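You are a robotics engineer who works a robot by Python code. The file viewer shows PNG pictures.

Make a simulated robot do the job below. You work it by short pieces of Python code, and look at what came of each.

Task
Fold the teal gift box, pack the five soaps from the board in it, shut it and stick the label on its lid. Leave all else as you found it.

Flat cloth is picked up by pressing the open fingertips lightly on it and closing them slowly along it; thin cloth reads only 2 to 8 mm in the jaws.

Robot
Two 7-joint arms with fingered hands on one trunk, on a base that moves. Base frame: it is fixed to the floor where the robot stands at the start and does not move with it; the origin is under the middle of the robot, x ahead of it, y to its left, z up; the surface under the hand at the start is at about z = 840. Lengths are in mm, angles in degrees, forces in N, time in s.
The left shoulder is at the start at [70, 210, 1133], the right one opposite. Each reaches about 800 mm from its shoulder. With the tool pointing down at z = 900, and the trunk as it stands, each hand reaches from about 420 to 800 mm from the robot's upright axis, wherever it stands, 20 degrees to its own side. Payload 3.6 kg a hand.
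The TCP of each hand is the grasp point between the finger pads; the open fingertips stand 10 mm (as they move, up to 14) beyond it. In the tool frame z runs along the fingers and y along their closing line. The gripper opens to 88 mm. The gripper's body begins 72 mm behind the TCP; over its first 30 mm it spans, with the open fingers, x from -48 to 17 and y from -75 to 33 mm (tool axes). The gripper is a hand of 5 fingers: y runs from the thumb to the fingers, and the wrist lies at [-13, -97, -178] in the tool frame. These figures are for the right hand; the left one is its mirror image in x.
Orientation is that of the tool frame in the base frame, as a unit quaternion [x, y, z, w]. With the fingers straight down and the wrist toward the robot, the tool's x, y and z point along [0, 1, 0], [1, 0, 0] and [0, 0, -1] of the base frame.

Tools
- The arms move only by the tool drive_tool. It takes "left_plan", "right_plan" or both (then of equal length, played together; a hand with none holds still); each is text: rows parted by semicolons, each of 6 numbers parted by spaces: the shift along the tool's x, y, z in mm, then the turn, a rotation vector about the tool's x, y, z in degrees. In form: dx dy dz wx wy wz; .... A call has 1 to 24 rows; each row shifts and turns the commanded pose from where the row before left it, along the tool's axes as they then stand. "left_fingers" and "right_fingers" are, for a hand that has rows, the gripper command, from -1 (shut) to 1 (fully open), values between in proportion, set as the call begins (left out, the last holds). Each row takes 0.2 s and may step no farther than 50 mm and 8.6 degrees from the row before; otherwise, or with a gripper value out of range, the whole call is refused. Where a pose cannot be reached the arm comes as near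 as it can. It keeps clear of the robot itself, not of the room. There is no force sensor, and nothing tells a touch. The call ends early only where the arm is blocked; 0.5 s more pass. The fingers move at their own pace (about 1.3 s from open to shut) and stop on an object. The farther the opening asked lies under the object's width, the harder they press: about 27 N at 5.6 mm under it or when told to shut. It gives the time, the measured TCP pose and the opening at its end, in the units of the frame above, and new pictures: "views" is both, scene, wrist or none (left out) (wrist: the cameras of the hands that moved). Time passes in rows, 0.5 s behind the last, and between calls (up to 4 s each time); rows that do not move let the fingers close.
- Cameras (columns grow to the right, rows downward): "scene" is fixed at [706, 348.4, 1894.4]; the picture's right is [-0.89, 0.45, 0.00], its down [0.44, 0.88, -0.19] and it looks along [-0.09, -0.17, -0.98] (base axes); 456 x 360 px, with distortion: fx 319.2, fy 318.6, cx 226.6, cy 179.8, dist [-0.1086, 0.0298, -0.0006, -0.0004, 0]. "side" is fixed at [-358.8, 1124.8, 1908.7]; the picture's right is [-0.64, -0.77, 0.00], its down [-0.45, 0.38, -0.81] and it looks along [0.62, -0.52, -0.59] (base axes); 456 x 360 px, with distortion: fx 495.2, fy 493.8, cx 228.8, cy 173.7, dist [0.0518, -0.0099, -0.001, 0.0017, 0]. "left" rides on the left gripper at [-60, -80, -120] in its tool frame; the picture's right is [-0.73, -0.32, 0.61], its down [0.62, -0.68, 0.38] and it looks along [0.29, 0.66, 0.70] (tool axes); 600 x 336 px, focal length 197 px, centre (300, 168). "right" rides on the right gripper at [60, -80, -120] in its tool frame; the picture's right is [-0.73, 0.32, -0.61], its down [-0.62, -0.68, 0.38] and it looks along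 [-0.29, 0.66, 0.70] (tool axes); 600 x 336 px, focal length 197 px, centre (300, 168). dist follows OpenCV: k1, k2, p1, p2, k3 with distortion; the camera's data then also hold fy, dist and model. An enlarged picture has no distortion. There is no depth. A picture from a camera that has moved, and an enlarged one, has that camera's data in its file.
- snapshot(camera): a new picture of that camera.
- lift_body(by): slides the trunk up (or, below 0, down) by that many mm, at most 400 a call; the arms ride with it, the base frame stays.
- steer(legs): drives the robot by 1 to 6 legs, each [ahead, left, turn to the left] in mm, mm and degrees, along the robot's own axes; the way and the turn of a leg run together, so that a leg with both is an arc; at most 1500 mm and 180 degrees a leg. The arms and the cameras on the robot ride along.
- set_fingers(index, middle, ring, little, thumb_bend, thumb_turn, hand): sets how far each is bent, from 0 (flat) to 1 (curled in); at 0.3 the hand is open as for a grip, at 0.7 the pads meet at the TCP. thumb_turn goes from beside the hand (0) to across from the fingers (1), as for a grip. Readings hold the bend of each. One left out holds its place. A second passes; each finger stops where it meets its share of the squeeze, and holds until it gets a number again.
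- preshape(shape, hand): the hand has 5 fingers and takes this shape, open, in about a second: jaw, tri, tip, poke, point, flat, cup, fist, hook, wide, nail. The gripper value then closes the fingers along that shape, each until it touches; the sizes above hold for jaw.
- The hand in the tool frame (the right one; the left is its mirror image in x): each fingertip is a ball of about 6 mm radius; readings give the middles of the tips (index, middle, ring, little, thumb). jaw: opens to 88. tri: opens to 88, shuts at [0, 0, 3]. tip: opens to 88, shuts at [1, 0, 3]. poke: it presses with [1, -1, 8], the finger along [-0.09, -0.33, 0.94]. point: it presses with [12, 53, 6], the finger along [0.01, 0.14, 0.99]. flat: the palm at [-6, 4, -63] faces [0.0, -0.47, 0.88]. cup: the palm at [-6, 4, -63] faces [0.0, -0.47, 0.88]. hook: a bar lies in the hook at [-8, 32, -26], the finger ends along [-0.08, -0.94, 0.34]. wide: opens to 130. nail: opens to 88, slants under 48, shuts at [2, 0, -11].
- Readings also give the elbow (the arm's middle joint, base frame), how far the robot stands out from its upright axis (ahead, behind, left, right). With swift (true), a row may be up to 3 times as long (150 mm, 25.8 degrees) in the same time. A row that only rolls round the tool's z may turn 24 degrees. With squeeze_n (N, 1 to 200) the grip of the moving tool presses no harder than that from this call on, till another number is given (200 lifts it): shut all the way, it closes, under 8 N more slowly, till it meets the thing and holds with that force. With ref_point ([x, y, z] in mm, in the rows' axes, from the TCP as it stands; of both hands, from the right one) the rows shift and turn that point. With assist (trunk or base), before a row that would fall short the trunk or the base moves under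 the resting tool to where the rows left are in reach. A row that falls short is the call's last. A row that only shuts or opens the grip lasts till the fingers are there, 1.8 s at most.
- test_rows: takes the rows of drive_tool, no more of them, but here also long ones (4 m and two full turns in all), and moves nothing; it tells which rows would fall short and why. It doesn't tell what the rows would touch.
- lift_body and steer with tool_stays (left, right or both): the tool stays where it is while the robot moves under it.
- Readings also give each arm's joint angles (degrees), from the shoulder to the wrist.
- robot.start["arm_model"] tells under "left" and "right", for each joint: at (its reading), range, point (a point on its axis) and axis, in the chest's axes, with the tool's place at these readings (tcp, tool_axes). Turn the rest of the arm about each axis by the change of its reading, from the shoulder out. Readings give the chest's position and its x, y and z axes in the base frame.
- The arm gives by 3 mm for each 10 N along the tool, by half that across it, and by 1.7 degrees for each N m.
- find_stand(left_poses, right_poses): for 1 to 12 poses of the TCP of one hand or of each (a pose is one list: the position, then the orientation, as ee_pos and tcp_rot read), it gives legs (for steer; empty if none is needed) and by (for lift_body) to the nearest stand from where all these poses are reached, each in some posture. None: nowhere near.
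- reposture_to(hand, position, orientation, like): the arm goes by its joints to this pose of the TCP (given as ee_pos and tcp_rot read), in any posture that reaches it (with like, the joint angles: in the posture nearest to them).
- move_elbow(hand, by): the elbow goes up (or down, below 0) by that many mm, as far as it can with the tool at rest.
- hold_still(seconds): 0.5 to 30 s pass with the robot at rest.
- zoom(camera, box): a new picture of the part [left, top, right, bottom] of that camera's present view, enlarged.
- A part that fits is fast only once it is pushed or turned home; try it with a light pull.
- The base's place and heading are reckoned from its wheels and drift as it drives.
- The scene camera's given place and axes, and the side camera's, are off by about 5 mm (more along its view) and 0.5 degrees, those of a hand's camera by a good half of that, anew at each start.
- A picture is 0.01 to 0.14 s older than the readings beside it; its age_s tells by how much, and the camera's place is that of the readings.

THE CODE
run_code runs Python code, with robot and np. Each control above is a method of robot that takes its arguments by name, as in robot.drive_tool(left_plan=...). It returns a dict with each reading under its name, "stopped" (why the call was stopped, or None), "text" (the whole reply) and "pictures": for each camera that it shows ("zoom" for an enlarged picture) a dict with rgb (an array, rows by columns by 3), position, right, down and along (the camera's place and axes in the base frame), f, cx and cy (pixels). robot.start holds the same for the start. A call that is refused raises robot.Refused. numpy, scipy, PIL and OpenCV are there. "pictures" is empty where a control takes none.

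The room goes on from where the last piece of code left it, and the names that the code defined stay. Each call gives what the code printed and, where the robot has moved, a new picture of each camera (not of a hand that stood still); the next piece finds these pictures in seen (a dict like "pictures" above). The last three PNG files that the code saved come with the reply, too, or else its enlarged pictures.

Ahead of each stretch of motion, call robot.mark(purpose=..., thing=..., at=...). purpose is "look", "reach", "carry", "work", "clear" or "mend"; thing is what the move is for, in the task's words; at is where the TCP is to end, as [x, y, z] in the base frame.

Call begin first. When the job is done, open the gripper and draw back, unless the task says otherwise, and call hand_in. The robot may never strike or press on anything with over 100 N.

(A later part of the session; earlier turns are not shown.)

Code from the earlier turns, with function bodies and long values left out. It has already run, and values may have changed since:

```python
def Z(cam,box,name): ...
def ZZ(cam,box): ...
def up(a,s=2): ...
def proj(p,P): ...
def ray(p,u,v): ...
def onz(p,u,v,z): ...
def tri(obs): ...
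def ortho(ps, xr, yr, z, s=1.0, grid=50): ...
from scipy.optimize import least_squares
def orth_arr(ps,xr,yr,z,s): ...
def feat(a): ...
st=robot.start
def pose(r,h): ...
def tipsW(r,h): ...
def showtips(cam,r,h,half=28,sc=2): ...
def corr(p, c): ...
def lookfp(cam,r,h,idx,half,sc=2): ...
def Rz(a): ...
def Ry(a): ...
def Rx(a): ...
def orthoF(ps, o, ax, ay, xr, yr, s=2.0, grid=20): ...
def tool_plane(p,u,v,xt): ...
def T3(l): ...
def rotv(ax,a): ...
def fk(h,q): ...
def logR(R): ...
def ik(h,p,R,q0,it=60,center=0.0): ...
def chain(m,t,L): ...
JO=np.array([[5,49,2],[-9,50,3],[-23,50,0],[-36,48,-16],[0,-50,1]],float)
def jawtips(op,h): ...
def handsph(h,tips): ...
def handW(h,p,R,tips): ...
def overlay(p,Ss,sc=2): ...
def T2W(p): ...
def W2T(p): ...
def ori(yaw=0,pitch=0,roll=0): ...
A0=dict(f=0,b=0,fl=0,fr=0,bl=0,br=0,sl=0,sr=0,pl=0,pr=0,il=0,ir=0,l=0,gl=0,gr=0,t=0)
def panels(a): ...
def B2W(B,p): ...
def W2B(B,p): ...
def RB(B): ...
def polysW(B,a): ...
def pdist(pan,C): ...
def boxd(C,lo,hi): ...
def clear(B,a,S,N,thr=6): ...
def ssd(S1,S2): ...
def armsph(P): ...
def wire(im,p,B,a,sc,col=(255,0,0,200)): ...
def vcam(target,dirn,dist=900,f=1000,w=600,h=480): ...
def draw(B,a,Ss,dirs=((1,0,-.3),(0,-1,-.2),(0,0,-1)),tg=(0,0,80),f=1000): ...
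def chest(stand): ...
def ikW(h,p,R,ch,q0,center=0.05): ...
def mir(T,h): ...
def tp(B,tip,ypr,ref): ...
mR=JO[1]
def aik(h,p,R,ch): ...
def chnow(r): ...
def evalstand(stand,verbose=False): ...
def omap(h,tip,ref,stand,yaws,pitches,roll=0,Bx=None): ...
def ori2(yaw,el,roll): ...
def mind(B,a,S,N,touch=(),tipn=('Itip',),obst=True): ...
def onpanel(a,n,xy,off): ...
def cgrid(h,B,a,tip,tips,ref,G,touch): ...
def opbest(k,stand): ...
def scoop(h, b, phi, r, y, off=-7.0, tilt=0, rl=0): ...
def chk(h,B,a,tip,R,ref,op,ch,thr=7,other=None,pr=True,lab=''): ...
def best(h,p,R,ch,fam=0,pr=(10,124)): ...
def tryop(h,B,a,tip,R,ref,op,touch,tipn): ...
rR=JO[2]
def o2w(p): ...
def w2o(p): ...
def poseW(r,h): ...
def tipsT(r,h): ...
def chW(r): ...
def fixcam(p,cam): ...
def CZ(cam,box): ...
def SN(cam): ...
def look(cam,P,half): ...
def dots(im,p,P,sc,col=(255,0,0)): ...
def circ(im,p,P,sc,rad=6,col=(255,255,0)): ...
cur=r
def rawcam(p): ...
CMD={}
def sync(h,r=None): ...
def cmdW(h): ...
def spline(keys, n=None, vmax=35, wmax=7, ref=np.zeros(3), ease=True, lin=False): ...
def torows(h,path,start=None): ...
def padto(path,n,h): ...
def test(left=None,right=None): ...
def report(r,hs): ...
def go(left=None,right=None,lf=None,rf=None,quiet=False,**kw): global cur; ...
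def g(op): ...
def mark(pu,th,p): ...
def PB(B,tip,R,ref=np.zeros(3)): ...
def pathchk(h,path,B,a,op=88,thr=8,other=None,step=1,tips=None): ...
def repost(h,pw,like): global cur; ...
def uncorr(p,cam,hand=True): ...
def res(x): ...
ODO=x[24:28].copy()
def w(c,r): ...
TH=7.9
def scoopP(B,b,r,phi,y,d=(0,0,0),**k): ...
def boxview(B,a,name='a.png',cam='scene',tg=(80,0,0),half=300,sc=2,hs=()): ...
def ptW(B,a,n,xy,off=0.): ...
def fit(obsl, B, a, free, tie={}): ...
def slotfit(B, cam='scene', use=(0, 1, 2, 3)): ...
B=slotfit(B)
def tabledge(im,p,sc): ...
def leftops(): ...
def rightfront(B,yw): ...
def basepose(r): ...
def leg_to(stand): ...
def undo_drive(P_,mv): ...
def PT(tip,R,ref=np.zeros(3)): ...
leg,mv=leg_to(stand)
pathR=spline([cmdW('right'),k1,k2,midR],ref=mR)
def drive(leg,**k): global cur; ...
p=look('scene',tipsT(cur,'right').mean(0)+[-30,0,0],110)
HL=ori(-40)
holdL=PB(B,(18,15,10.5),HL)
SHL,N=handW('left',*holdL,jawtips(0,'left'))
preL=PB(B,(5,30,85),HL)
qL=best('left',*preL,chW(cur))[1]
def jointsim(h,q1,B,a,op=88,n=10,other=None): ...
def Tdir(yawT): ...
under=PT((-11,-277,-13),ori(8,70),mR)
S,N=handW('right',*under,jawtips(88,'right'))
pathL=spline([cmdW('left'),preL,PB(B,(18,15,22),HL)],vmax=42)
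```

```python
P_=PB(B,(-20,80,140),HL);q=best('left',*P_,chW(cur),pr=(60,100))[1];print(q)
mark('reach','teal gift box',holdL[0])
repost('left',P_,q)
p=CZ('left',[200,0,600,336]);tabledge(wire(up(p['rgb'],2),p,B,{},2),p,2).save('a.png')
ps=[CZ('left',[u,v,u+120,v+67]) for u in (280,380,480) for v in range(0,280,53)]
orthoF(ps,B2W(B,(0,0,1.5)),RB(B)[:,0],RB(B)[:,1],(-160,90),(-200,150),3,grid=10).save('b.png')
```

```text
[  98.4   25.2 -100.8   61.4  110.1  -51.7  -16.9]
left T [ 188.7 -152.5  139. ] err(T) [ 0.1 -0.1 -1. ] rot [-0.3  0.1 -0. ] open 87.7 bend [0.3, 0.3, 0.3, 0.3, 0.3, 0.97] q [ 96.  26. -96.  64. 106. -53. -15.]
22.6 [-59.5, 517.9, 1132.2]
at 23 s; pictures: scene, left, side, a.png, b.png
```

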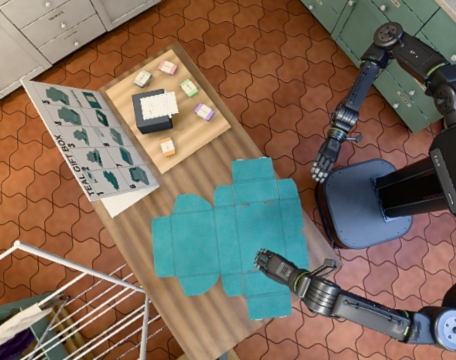

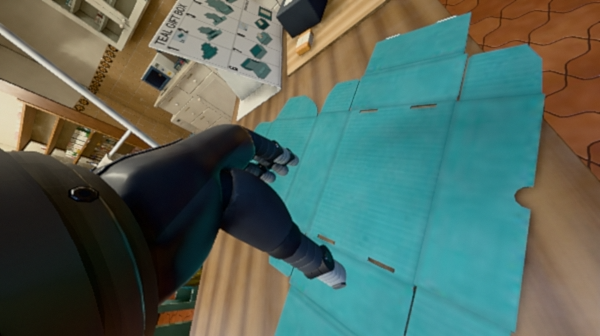

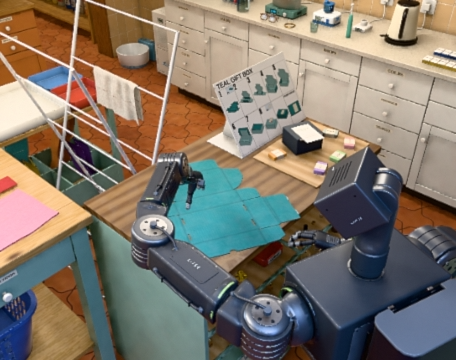

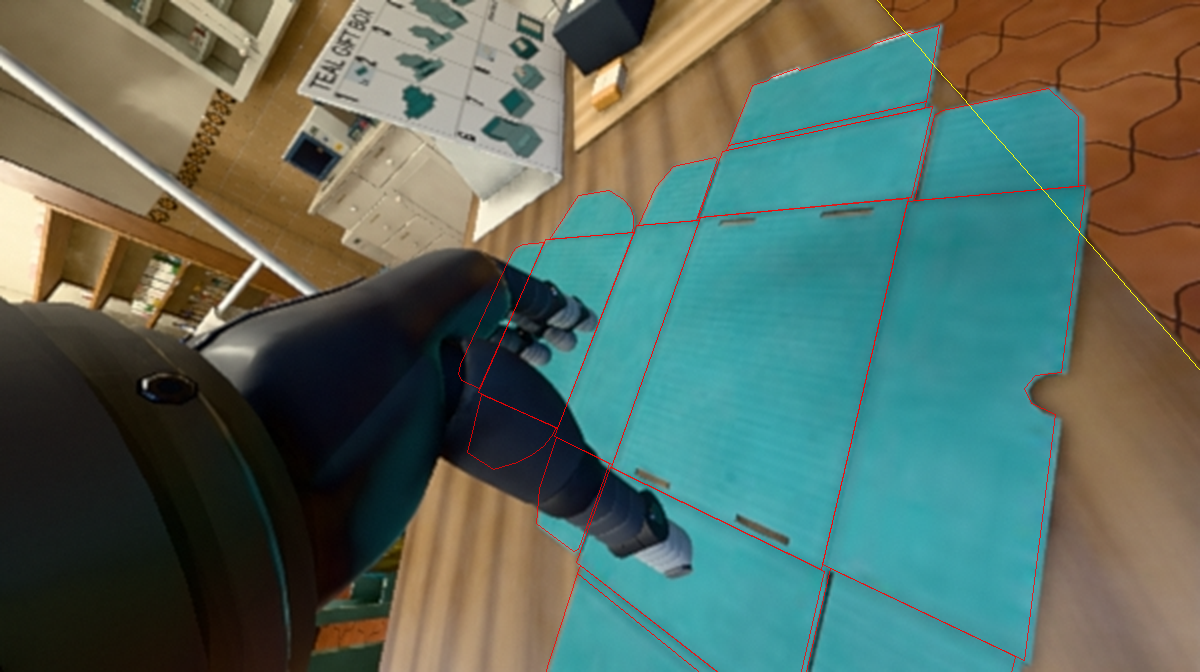

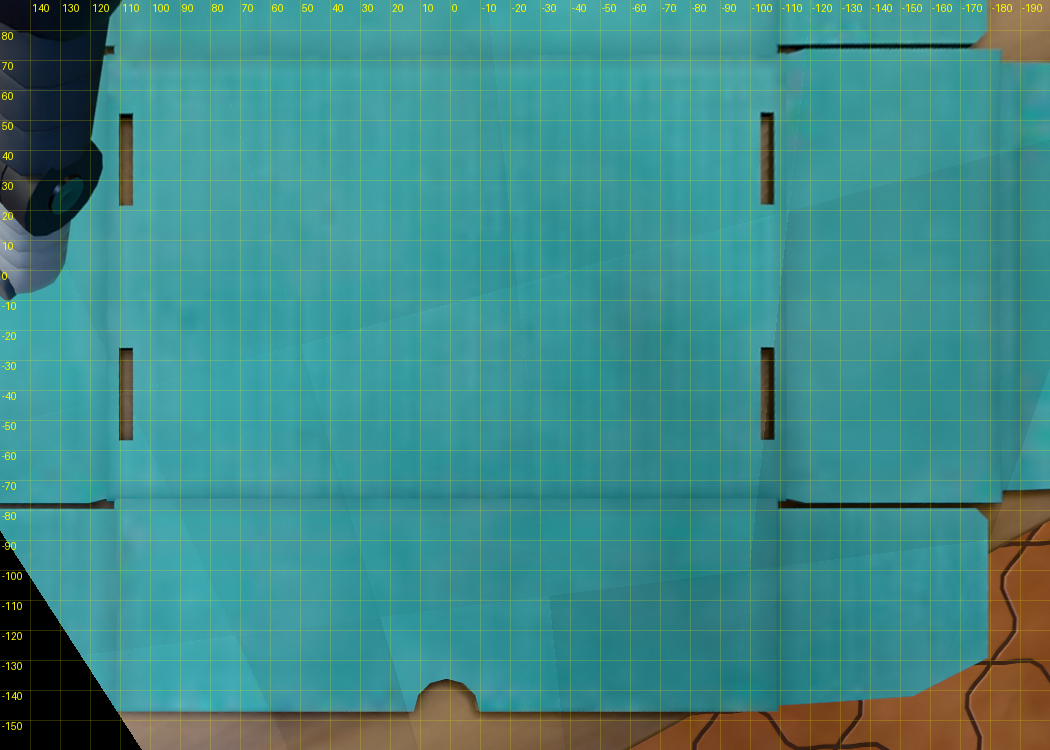

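```python
ODO[:3]+=RB(B)@np.array([1.7,-1,0])
holdL=PB(B,(18,15,9),HL)
pathL=spline([cmdW('left'),PB(B,(18,15,24),HL),holdL],vmax=[22,7])
RU=ori(10,75);under=PT((-11,-277,-15),RU,mR)
pathR=spline([cmdW('right'),PT((-58,-279,-14),ori(12,72),mR),under],ref=mR,vmax=[20,16],n=len(pathL))
pathchk('right',pathR,B,{},thr=12);t=test(left=pathL,right=pathR)
if 'every row' in t['text']:
    mark('reach','teal gift box',under[0])
    r=go(left=pathL,right=pathR,lf=-1)
    print(r['left_fingertips'],W2B(B,tipsT(r,'left')),W2T(tipsT(r,'right')))
    p=look('scene',tipsT(cur,'right')[:3].mean(0),70);tabledge(circ(wire(up(p['rgb']),p,B,{},2),p,tipsT(cur,'right'),2),p,2).save('a.png')
    p=CZ('right',[220,90,400,190]);tabledge(circ(wire(up(p['rgb']),p,B,{},2),p,tipsT(cur,'right'),2),p,2).save('b.png')
```

```text
0 [-228. -178.   -6.] m 23 12.0 [] 
1 [-224. -172.  -24.] m 29 16.0 [] 
2 [-217. -166.  -41.] m 36 24.0 [] 
3 [-209. -160.  -53.] m 29 12.0 [] 
4 [-200. -155.  -60.] m 22 12.0 [] 
5 [-191. -150.  -61.] m 19 88.0 [] 
6 [-179. -142.  -62.] m 18 84.0 [] 
7 [-166. -134.  -62.] m 18 84.0 ['fr:Rtip 8'] 
8 [-155. -127.  -63.] m 18 84.0 ['f:Itip 10', 'fr:Mmid 4', 'table:Mtip 5'] 
every row is in reach
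left fingertips at the last pose, as now bent (base frame): [[639.0, 355.0, 849.0], [652.0, 362.0, 848.0], [664.0, 369.0, 851.0], [674.0, 377.0, 867.0], [594.0, 443.0, 850.0]]
right fingertips at the last pose, as now bent (base frame): [[421.0, 334.0, 827.0], [426.0, 321.0, 828.0], [428.0, 307.0, 829.0], [417.0, 289.0, 831.0], [397.0, 321.0, 731.0]]
left T [ 191.  -226.7   12.6] err(T) [-0.3  1.   3.6] rot [-0.1  0.1 -0. ] open 0.1 bend [0.69, 0.7, 0.71, 0.71, 0.68, 1.0] q [ 81.   8. -93.  39. 103. -45. -24.]
right T [ -25.5 -271.   -61.6] err(T) [ 2.7 -0.1  0.9] rot [ 0.1 -0.2  0.2] open 86.0 bend [0.3, 0.3, 0.3, 0.3, 0.1, 0.97] q [  4.  30. -42.  85.  33.  43.  -7.]
[[-5.1, 4.0, 4.9], [9.5, 4.2, 3.8], [23.1, 3.8, -0.2], [36.0, 4.8, -9.3], [1.0, -11.8, 2.7]] [[17.1  9.2  7.7]
 [26.6 20.3  8.8]
 [35.  30.9 12.7]
 [44.1 40.2 21.8]
 [ 8.9 24.   9.8]] [[ -12.8 -263.5  -14.5]
 [  -9.3 -276.8  -13.7]
 [  -8.3 -291.6  -13.1]
 [ -22.6 -307.4  -11.4]
 [ -37.5 -273.1 -111.1]]
at 26 s; pictures: scene, right, left, side, a.png, b.png
```

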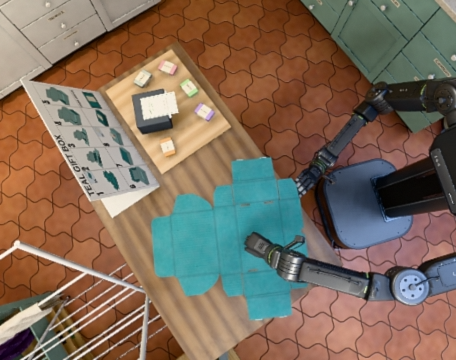

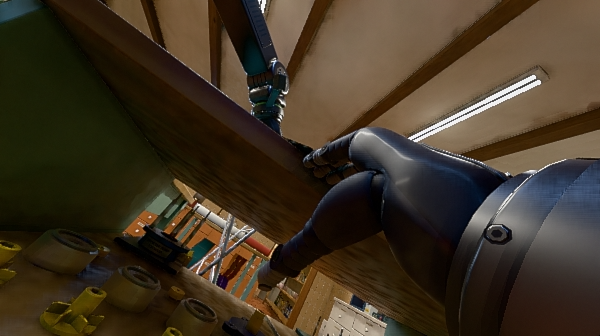

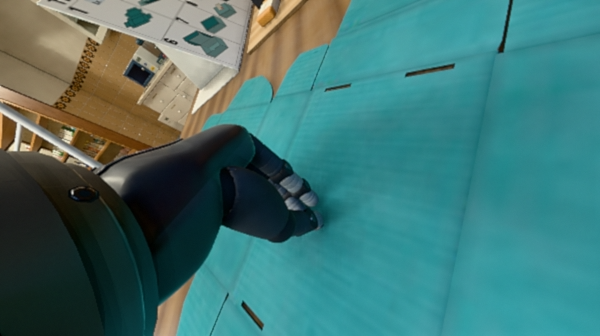

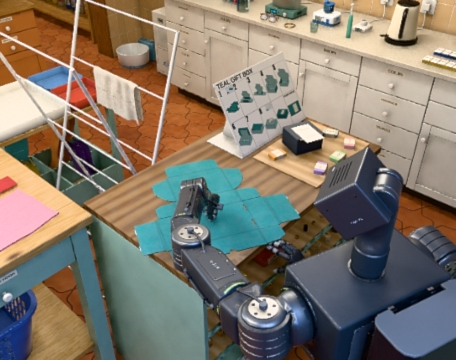

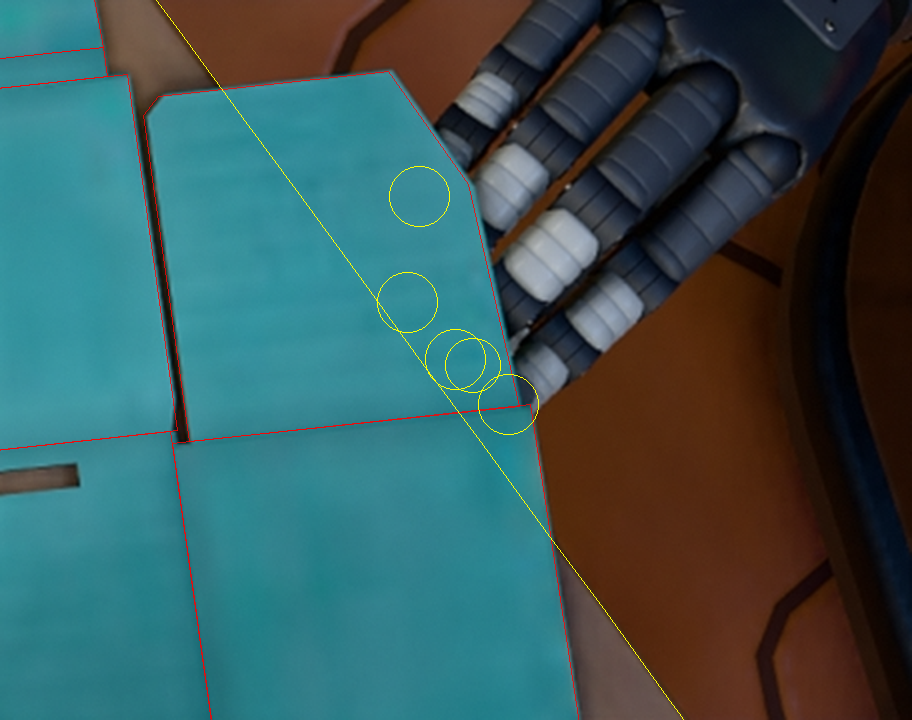

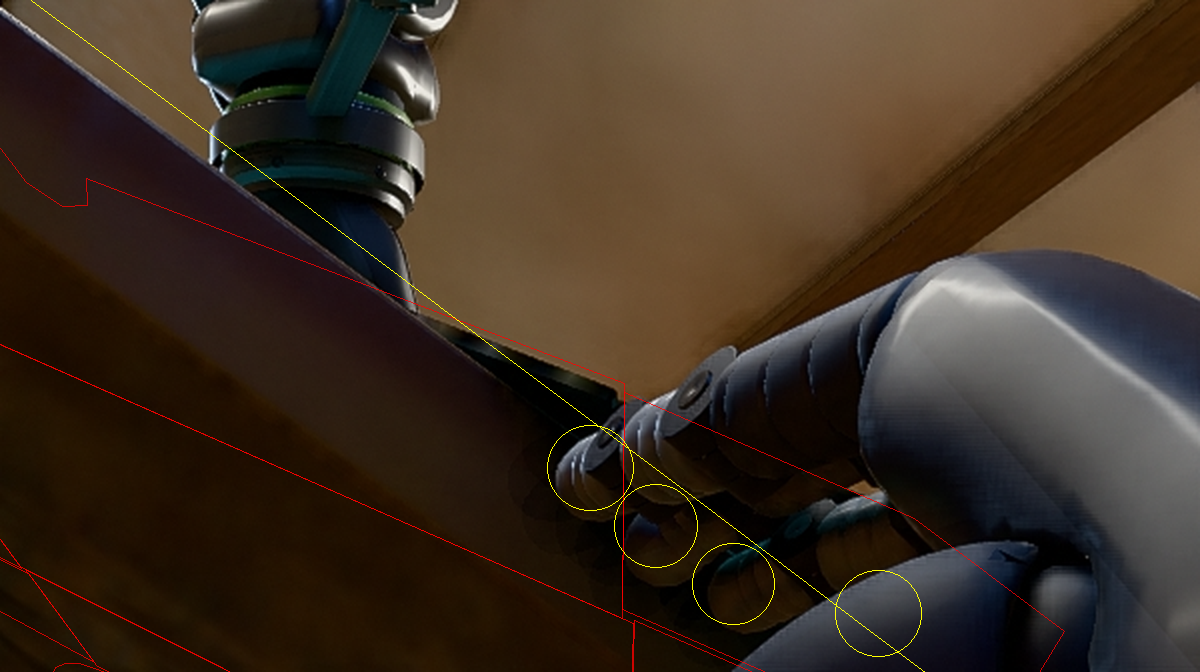

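```python
def angle_from(h,P_,B,hinge='f',op=88):
    S,N=handW(h,*P_,jawtips(op,h));C=W2B(B,S[:,:3]);m=np.array([n[0] in'IMRL' for n in N]);C=C[m];rr=S[m,3]+.75
    if hinge=='f':u=-(C[:,0]+74)
    elif hinge=='b':u=C[:,0]-74
    elif hinge=='sl':u=C[:,1]-113.5
    elif hinge=='sr':u=-C[:,1]-113.5
    z=C[:,2]-.75;d=np.hypot(u,z);ok=d<(75 if hinge=='f' else 400)
    return np.degrees(np.arctan2(z,u)+np.arcsin(np.clip(rr/d,0,1)))[ok].max() if ok.any() else 0
def fpose(f,y,yw,pt,r_=134): return PB(B,onpanel(dict(f=f),'f',(-r_,y),-6.75),ori(yw,pt),rR)
keys=[cmdW('right'),PT((-12.5,-277,0),RU,mR),PT((-10,-276,14),ori(10,73),mR),fpose(40,-120,34,58),fpose(70,-100,30,36),fpose(90,-88,28,24),fpose(110,-80,26,20)]
pathR=spline(keys,ref=mR,vmax=[8,8,13,13,13,11],wmax=6)
an=[dict(f=max(0,angle_from('right',P_,B))) for P_ in pathR];print([round(a_['f']) for a_ in an])
SHL,_=handW('left',*poseW(cur,'left'),cur['left_fingertips'])
pathchk('right',pathR,B,an,thr=12,other=SHL);t=test(right=pathR)
```

```text
[1, 7, 13, 20, 28, 36, 44, 52, 60, 68, 77, 86, 95, 103, 110]
0 [-156. -127.  -57.] m 19 84.0 ['f:Itip 6', 'fr:Rmid 0', 'table:Mtip 6'] 187
1 [-156. -128.  -50.] m 20 84.0 ['f:Itip 6', 'fr:Rmid 0', 'table:Mtip 6'] 183
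2 [-156. -128.  -43.] m 21 84.0 ['f:Itip 7', 'fr:Ltip 0', 'table:Mtip 7'] 178
3 [-156. -127.  -35.] m 23 84.0 ['f:Itip 8', 'fr:Ltip 0', 'table:Mtip 10'] 171
4 [-156. -125.  -26.] m 28 80.0 ['f:Mtip 8', 'fr:Ltip 0'] 163
5 [-159. -120.  -16.] m 37 48.0 ['f:Mtip 6', 'fr:Ltip -0'] 152
6 [-159. -115.   -6.] m 30 12.0 ['f:Rtip 5', 'fr:Ltip 0'] 142
7 [-157. -111.    4.] m 25 12.0 ['f:Rtip 2', 'fr:Ltip 0'] 132
8 [-154. -107.   14.] m 22 12.0 ['f:Rtip 2', 'fr:Ltip 0'] 122
9 [-149. -102.   23.] m 20 12.0 ['f:Rtip 1', 'fr:Ltip 1'] 113
10 [-143.  -97.   31.] m 20 12.0 ['f:Ltip 0', 'fr:Ltip 1'] 102
11 [-136.  -91.   39.] m 22 92.0 ['f:Rtip 0', 'fr:Ltip 3'] 91
12 [-127.  -87.   42.] m 25 108.0 ['f:Rtip -0', 'fr:Ltip 7'] 84
13 [-119.  -83.   43.] m 26 108.0 ['f:Rtip -0', 'fr:Ltip 11'] 78
14 [-112.  -80.   42.] m 26 108.0 ['f:Rtip 0'] 75
every row is in reach
right fingertips at the last pose, as now bent (base frame): [[511.0, 364.0, 900.0], [513.0, 350.0, 900.0], [514.0, 336.0, 903.0], [508.0, 323.0, 917.0], [417.0, 349.0, 867.0]]
at 26 s; pictures: scene, side
```

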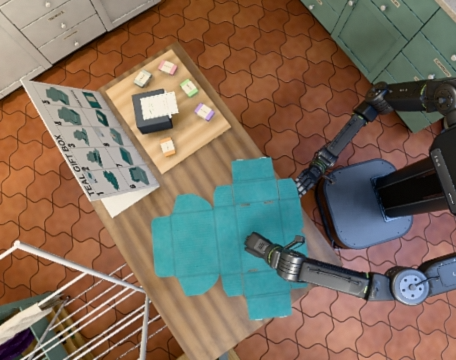

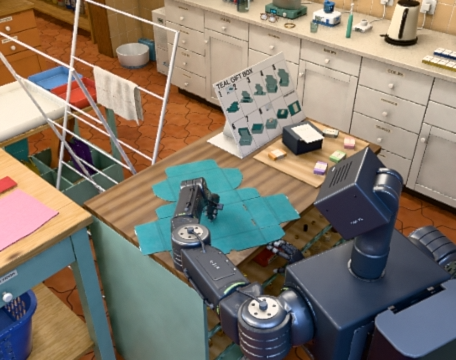

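```python
keys=[cmdW('right'),PT((-12.5,-277,0),RU,mR),PT((-10,-275,14),ori(9,73),mR),fpose(40,-108,27,58),fpose(70,-88,22,36),fpose(90,-76,20,24),fpose(110,-70,20,20)]
pathR=spline(keys,ref=mR,vmax=[8,8,14,14,13,11],wmax=6.5)
an=[dict(f=max(0,angle_from('right',P_,B))) for P_ in pathR];print([round(a_['f']) for a_ in an])
k=[i for i,a_ in enumerate(an) if a_['f']>48][0]+1
t=test(right=pathR)
if 'every row' in t['text']:
    mark('work','teal gift box: front wall',pathR[-1][0])
    r=go(right=pathR[:k]);fa=angle_from('right',poseW(cur,'right'),B);print(fa)
    boxview(B,dict(f=fa),'a.png',tg=(-60,0,0),half=200,hs=['right']);boxview(B,dict(f=fa),'b.png','side',tg=(-60,0,0),half=160)
```

```text
[1, 6, 12, 19, 26, 33, 40, 48, 56, 65, 75, 85, 94, 103, 110]
every row is in reach
right fingertips at the last pose, as now bent (base frame): [[517.0, 374.0, 900.0], [518.0, 360.0, 900.0], [517.0, 346.0, 903.0], [510.0, 332.0, 917.0], [423.0, 368.0, 867.0]]
right T [  -9.3 -239.7   11.7] err(T) [ 0.2 -1.3  0.7] rot [ 0.1  0.  -0.6] open 85.5 bend [0.3, 0.3, 0.3, 0.3, 0.11, 0.97] q [ -3.  15. -28. 121. -24. -34.  34.]
57.39810407306809
at 29 s; pictures: scene, right, side, a.png, b.png
```

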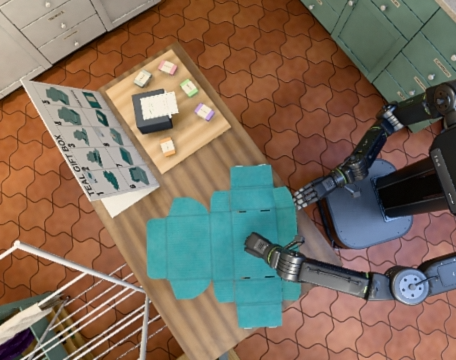

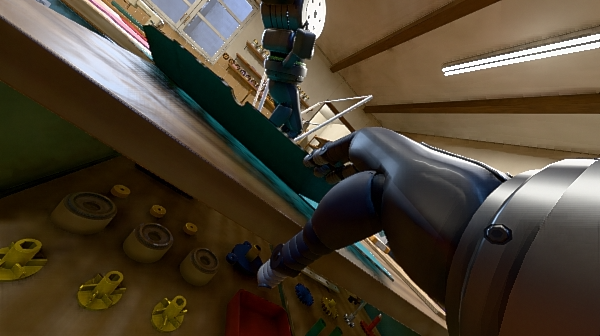

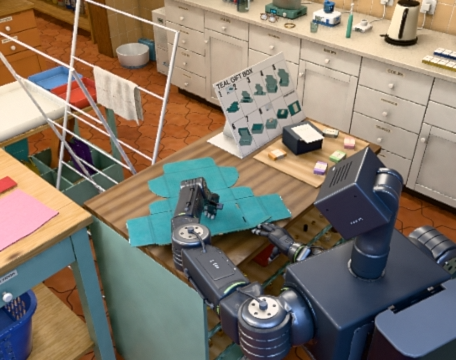

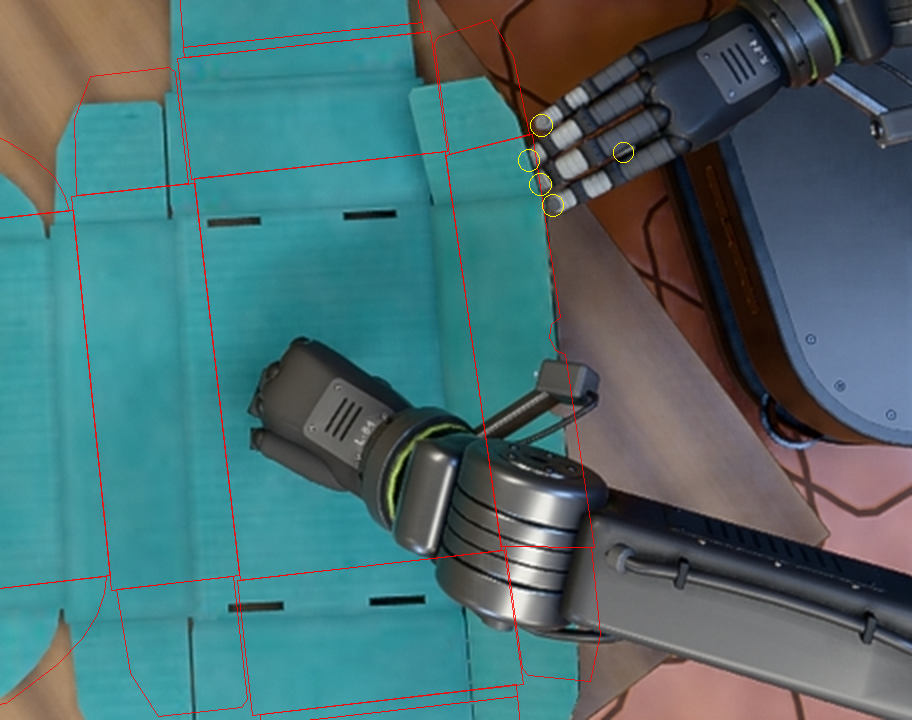

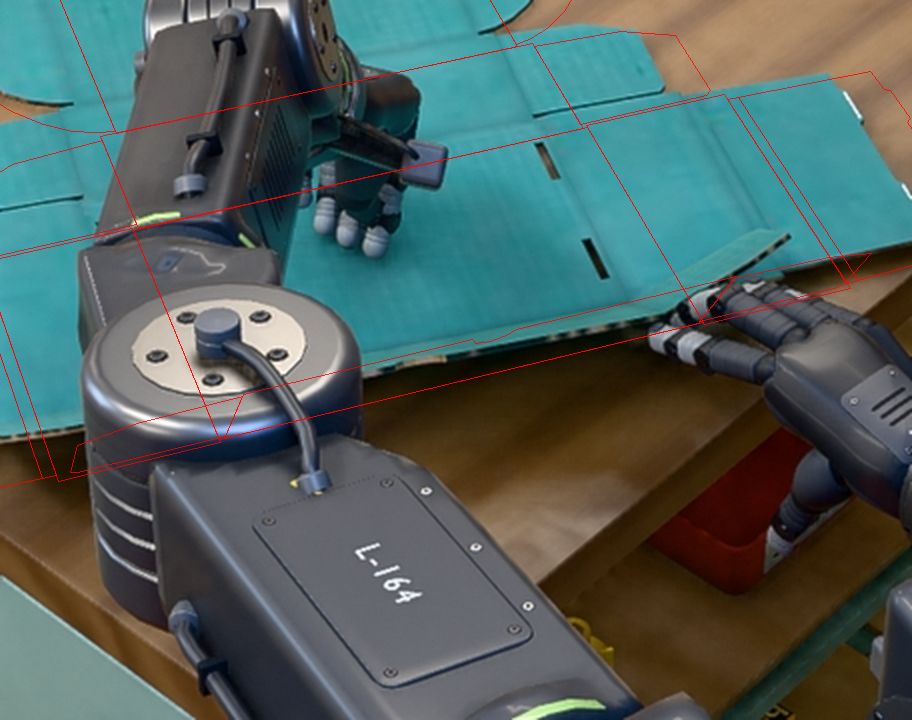

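```python
report(cur,['left']);print(W2B(B,tipsT(cur,'left')))
pL_=SN('left');up(pL_['rgb'],2).save('a.png')
p=CZ('left',[260,160,380,250]);circ(up(p['rgb'],2),p,tipsT(cur,'left'),2).save('b.png')
p=CZ('right',[120,10,420,290]);up(p['rgb'],2).save('c.png')
```

```text
left T [ 192.8 -226.6   12.1] err(T) [1.5 1.  3.1] rot [-0.2 -0.2 -0. ] open 0.1 bend [0.73, 0.73, 0.71, 0.71, 0.77, 1.0] q [ 81.   8. -93.  38. 102. -45. -24.]
[[12.3 15.7 11.8]
 [24.7 24.3 11.9]
 [34.9 33.  11.1]
 [45.3 41.9 22.5]
 [27.4 11.7 16.1]]
at 29 s; pictures: a.png, b.png, c.png
```

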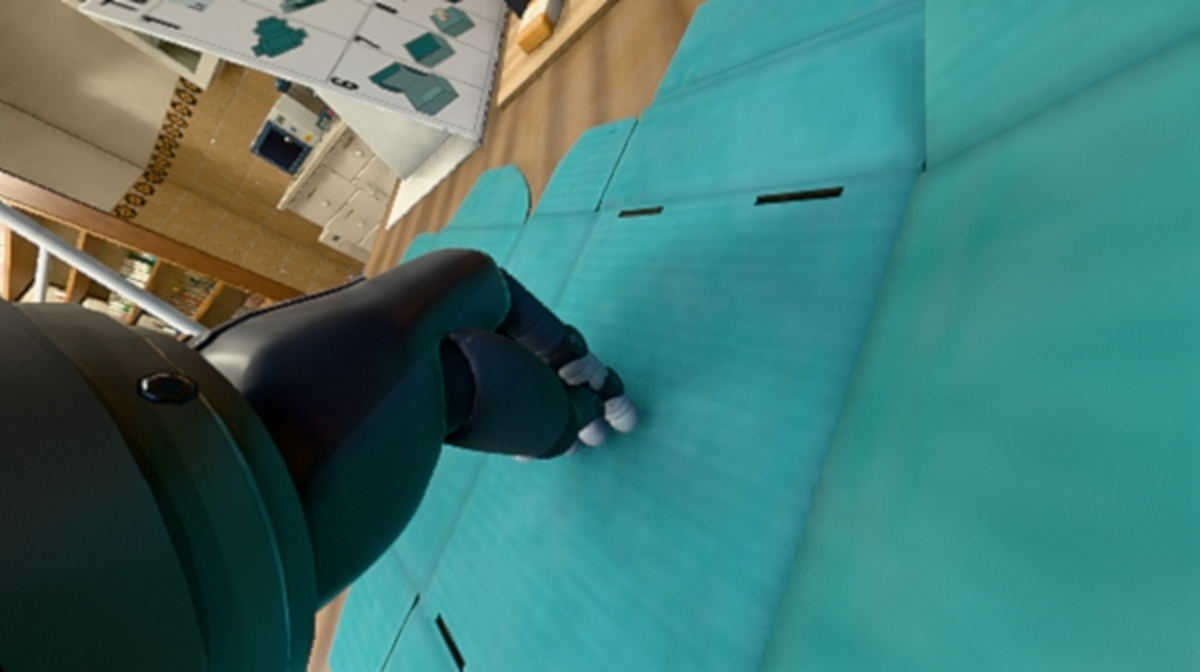

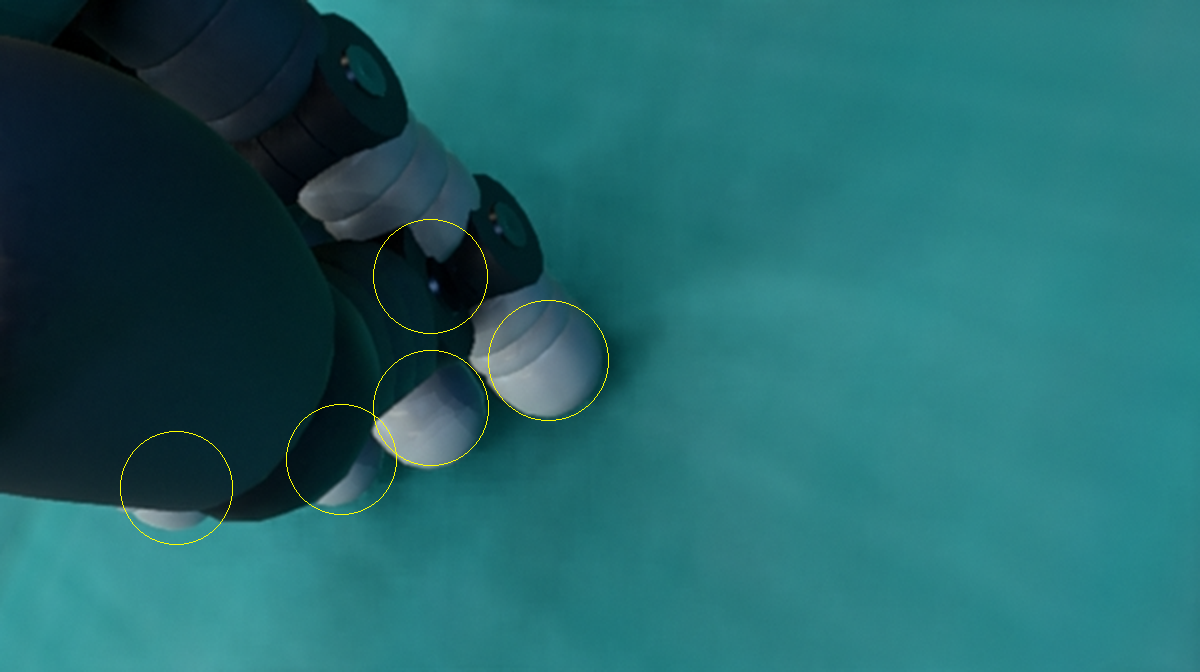

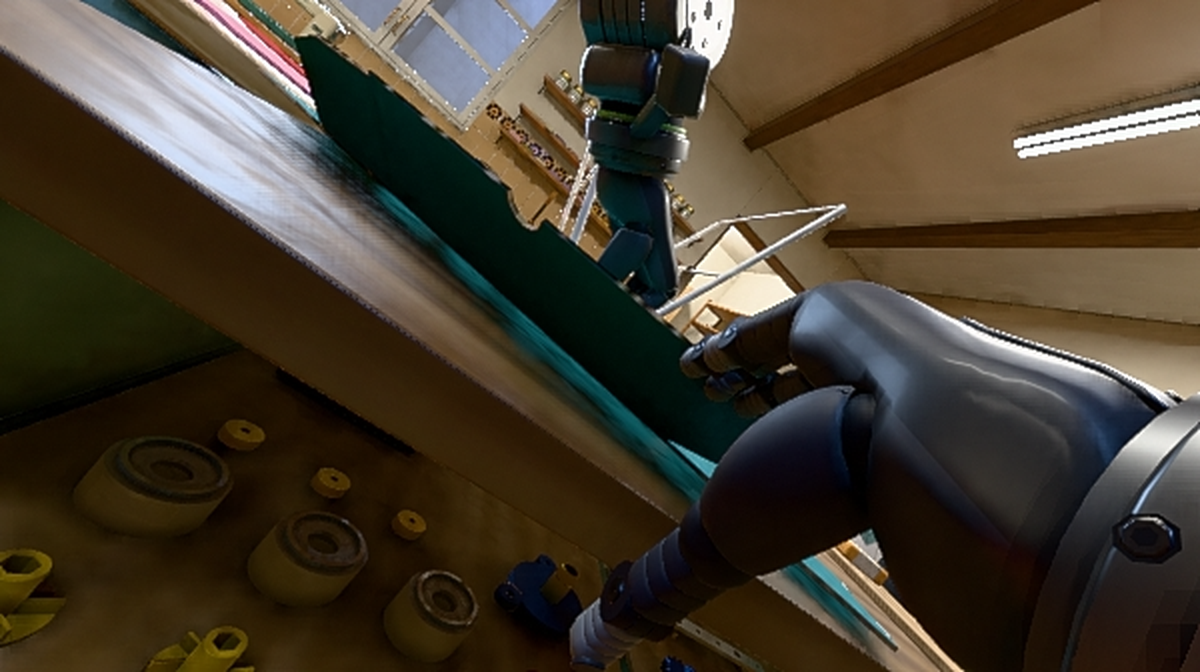

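```python
lib10=r'''
def RB(B): return Rz(TH+B[2]) if len(B)==3 else Rz(TH+B[2])@Ry(B[4])@Rx(B[5])
def OB(B): return T2W([B[0],B[1],0 if len(B)==3 else B[3]])
def B2W(B,p): return OB(B)+np.array(p,float)@RB(B).T
def W2B(B,p): return (np.array(p,float)-OB(B))@RB(B)
BK=['X','Y','yaw','Z','pitch','roll']
def fit(obsl,B,a,free,tie={}):
    B=np.array(B,float)
    if len(B)==3 and any(k in BK[3:] for k in free):B=np.r_[B,0,0,0]
    def un(x):
        B_=B.copy();a_={**A0,**a}
        for k,v in zip(free,x):
            if k in BK:B_[BK.index(k)]=v
            else:a_[k]=float(v)
        for k,k2 in tie.items():a_[k]=a_[k2]
        return B_,a_
    x0=[B[BK.index(k)] if k in BK else {**A0,**a}[k] for k in free]
    def res(x):
        B_,a_=un(x);out=[]
        for p,sc,n,xy,u in obsl:
            o,d=ray(p,u[0]/sc,u[1]/sc);out+=list(np.cross(ptW(B_,a_,n,xy)-o,d))
        return np.array(out)
    s=least_squares(res,np.array(x0,float)+1e-3);B_,a_=un(s.x)
    print('fit',B_,{k:round(float(a_[k]),1) for k in free if k in a_},'res',np.linalg.norm(s.fun.reshape(-1,3),axis=1))
    return B_,a_
SL=dict(lb=(39.3,107.1),lf=(-39.3,107.1),rb=(39.3,-107.1),rf=(-39.3,-107.1))
'''
open('lib10.py','w').write(lib10);exec(lib10)
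pS=look('scene',B2W(B,(-60,0,0)),200);pD=look('side',B2W(B,(-60,0,0)),160);pRt=p
ob=[(pS,2,'base',SL['rb'],(234,222)),(pS,2,'base',SL['rf'],(370,215)),(pS,2,'base',SL['lb'],(256,607)),(pS,2,'base',SL['lf'],(397,600)),
(pL_,2,'base',SL['rb'],(641,212)),(pL_,2,'base',SL['rf'],(799,196)),(pL_,2,'base',SL['lb'],(450,643)),(pD,2,'base',SL['rb'],(547,161)),(pD,2,'base',SL['rf'],(595,259)),
(pRt,2,'f',(-135,0),(524,226)),(pRt,2,'fl',(-127.5,180.5),(297,37)),(pS,2,'fr',(-127.5,-180.5),(485,77)),(pS,2,'fr',(-79,-179),(413,89))]
B6,a=fit(ob,B,dict(f=40),['X','Y','yaw','Z','pitch','roll','f','fr'])
for xy in((-74,113),(-74,-113),(74,113),(74,-113)):print(xy,W2T(B2W(B6,(xy[0],xy[1],0))))
print(W2B(B6,tipsT(cur,'left')),W2B(B6,tipsT(cur,'right')))
a['b']=-B6[4]*-1
wire(up(pS['rgb']),pS,B6,a,2).save('a.png');wire(up(pD['rgb']),pD,B6,a,2).save('b.png')
```

```text
fit [ 198.6 -221.4  -31.6    3.6    1.4   -0.1] {'f': 35.5, 'fr': 16.7} res [0.6 0.7 0.2 0.3 0.6 0.6 1.3 0.5 1.3 1.2 1.  1.3 1.3]
(-74, 113) [194.9 -86.4   5.3]
(-74, -113) [  76.3 -278.8    5.6]
(74, 113) [ 320.8 -164.     1.6]
(74, -113) [ 202.3 -356.4    1.9]
[[ -8.9  -8.8   8. ]
 [  3.    0.6   8.3]
 [ 12.7   9.8   7.8]
 [ 22.3  19.3  19.5]
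 [  6.4 -11.9  12.6]] [[-138.1 -104.1   38. ]
 [-131.9 -116.1   39. ]
 [-126.4 -129.8   40.5]
 [-133.2 -147.7   50.1]
 [-197.8 -140.1  -34.2]]
at 29 s; pictures: a.png, b.png
```

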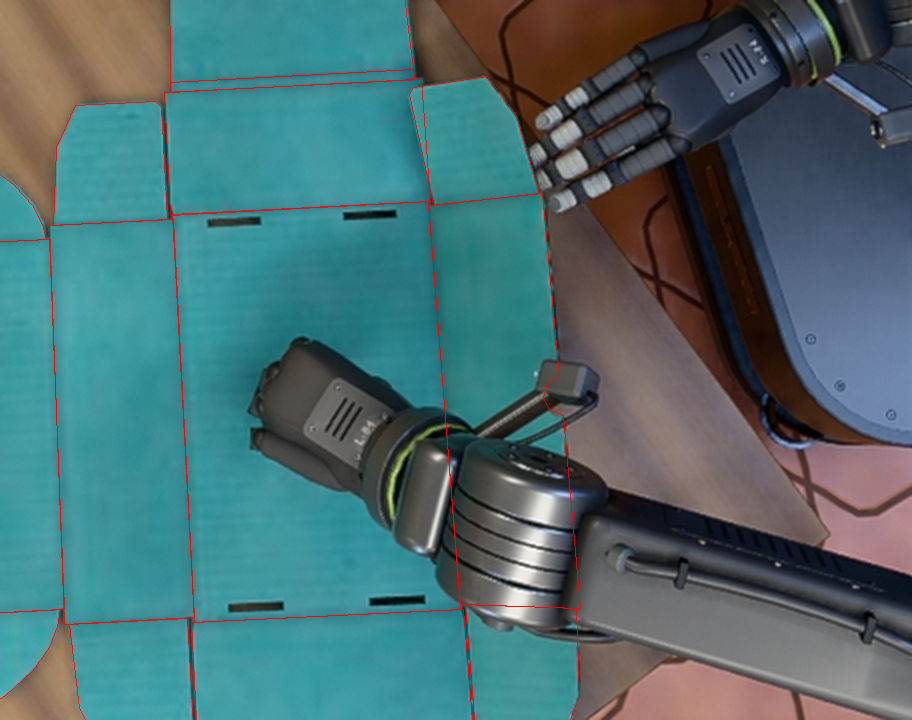

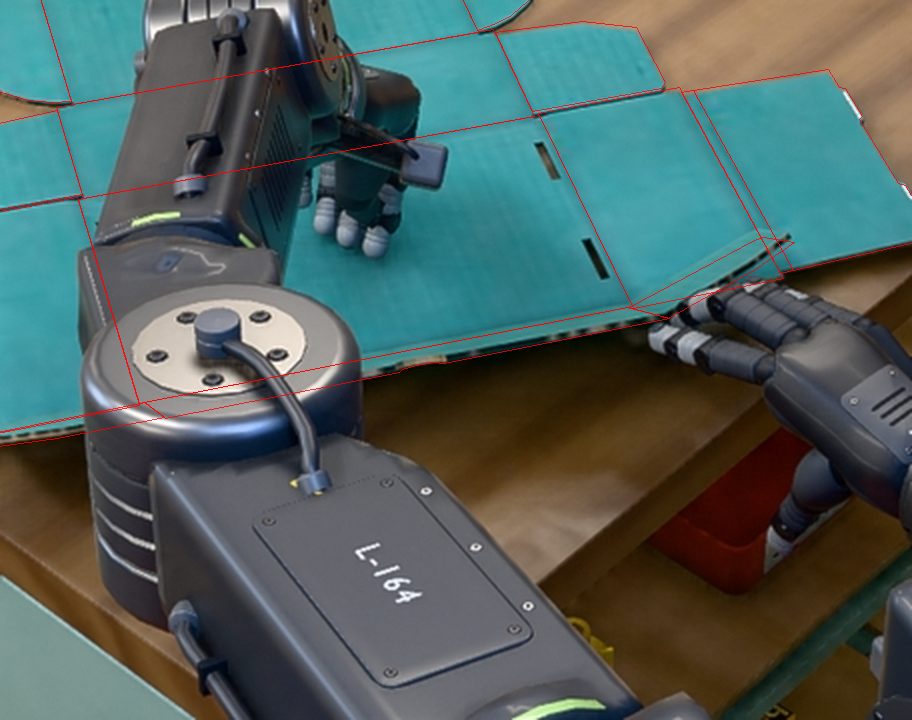

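```python
print(cur['text'])
print(st['right_fingertips'])
```

```text
t: 29.1
left_ee_pos: [620.0, 401.5, 854.3]
left_tcp_rot: [0.966, 0.26, 0.001, 0.002]
left_opening: 0.1
left_shape: jaw
left_bend: [0.73, 0.73, 0.71, 0.71, 0.77, 1.0]
left_fingertips: [[-4.9, -4.5, 0.2], [9.7, -0.5, 0.2], [22.9, 1.7, 1.0], [36.4, 4.0, -10.4], [1.8, 9.7, -4.0]]
left_joint angles: [81.1, 7.9, -93.1, 38.5, 102.5, -45.3, -24.5]
left_elbow: [350.0, 662.7, 1084.0]
right_ee_pos: [422.0, 359.1, 853.9]
right_tcp_rot: [0.633, 0.669, 0.283, 0.268]
right_opening: 85.5
right_shape: jaw
right_bend: [0.3, 0.3, 0.3, 0.3, 0.11, 0.97]
right_fingertips: [[4.9, 49.3, 2.7], [-8.6, 50.1, 2.2], [-23.3, 50.3, 0.5], [-36.4, 47.7, -16.3], [0.0, -50.9, 0.8]]
right_joint angles: [-2.7, 14.7, -28.3, 120.9, -23.9, -33.9, 33.9]
right_elbow: [-36.1, 234.1, 828.4]
right joints allow a turn about the tool's z of: [20.0, -110.0]
trunk travel left (down, up): [-668.0, 272.0]
robot x, y, heading: [-61.1, 515.7, -11.6]
stands out: [744.0, 267.0, 289.0, 342.0]
chest position: [-61.8, 516.8, 1130.1]
chest axes: [[0.9803, -0.1977, -0.0018], [0.1977, 0.9803, 0.0005], [0.0016, -0.0009, 1.0]]
[[4.8, 48.6, 1.8], [-8.6, 50.1, 2.2], [-23.3, 50.3, 0.5], [-36.4, 47.7, -16.3], [0.0, -49.5, 1.0]]
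at 29 s; pictures: none, as the robot has not moved
```

```python
B=B6[:3].copy()
HL=ori(-25);hov=PB(B,(-5,25,42),HL)
p0,R0_=cmdW('left')
pathL=spline([cmdW('left'),(p0+[0,0,22],R0_),hov],n=6)
print(best('left',*PB(B,(-5,25,5),HL),chW(cur)))
t=test(left=pathL+spline([hov,PB(B,(-5,25,2),HL)],n=3))
if 'every row' in t['text']:
    mark('mend','teal gift box',PB(B,(-5,25,10),HL)[0])
    r=go(left=pathL,lf=1);print(r['left_fingertips'],r['chest position'])
    pS=look('scene',B2W(B,(-60,0,0)),200);pD=look('side',B2W(B,(-60,0,0)),160);pRt=CZ('right',[120,10,420,290])
    wire(up(pS['rgb']),pS,B6,a,2).save('a.png');wire(up(pD['rgb']),pD,B6,a,2).save('b.png');wire(up(pRt['rgb']),pRt,B6,a,2).save('c.png')
```

```text
(np.float64(36.655009845976565), array([ 79.2,  13.7, -89.6,  45.6,  87.8, -44.3,  -6.3]), array([ 348.7,  683.6, 1073. ]), np.float64(88.0))
every row is in reach
left fingertips at the last pose, as now bent (base frame): [[623.0, 433.0, 844.0], [637.0, 440.0, 843.0], [649.0, 446.0, 844.0], [660.0, 453.0, 854.0], [638.0, 426.0, 848.0]]
left T [ 206.1 -196.7   41.8] err(T) [-1.3  0.7 -0.2] rot [-0.1  0.1 -0.2] open 87.5 bend [0.3, 0.3, 0.3, 0.3, 0.29, 0.97] q [  88.   15. -101.   51.   97.  -42.   -2.]
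[[-6.1, 49.8, 1.5], [10.3, 50.0, 3.9], [23.0, 50.8, 0.6], [35.5, 48.1, -16.4], [-0.1, -50.6, 0.9]] [-60.5, 518.1, 1132.2]
at 31 s; pictures: scene, right, left, side, a.png, b.png, c.png
```

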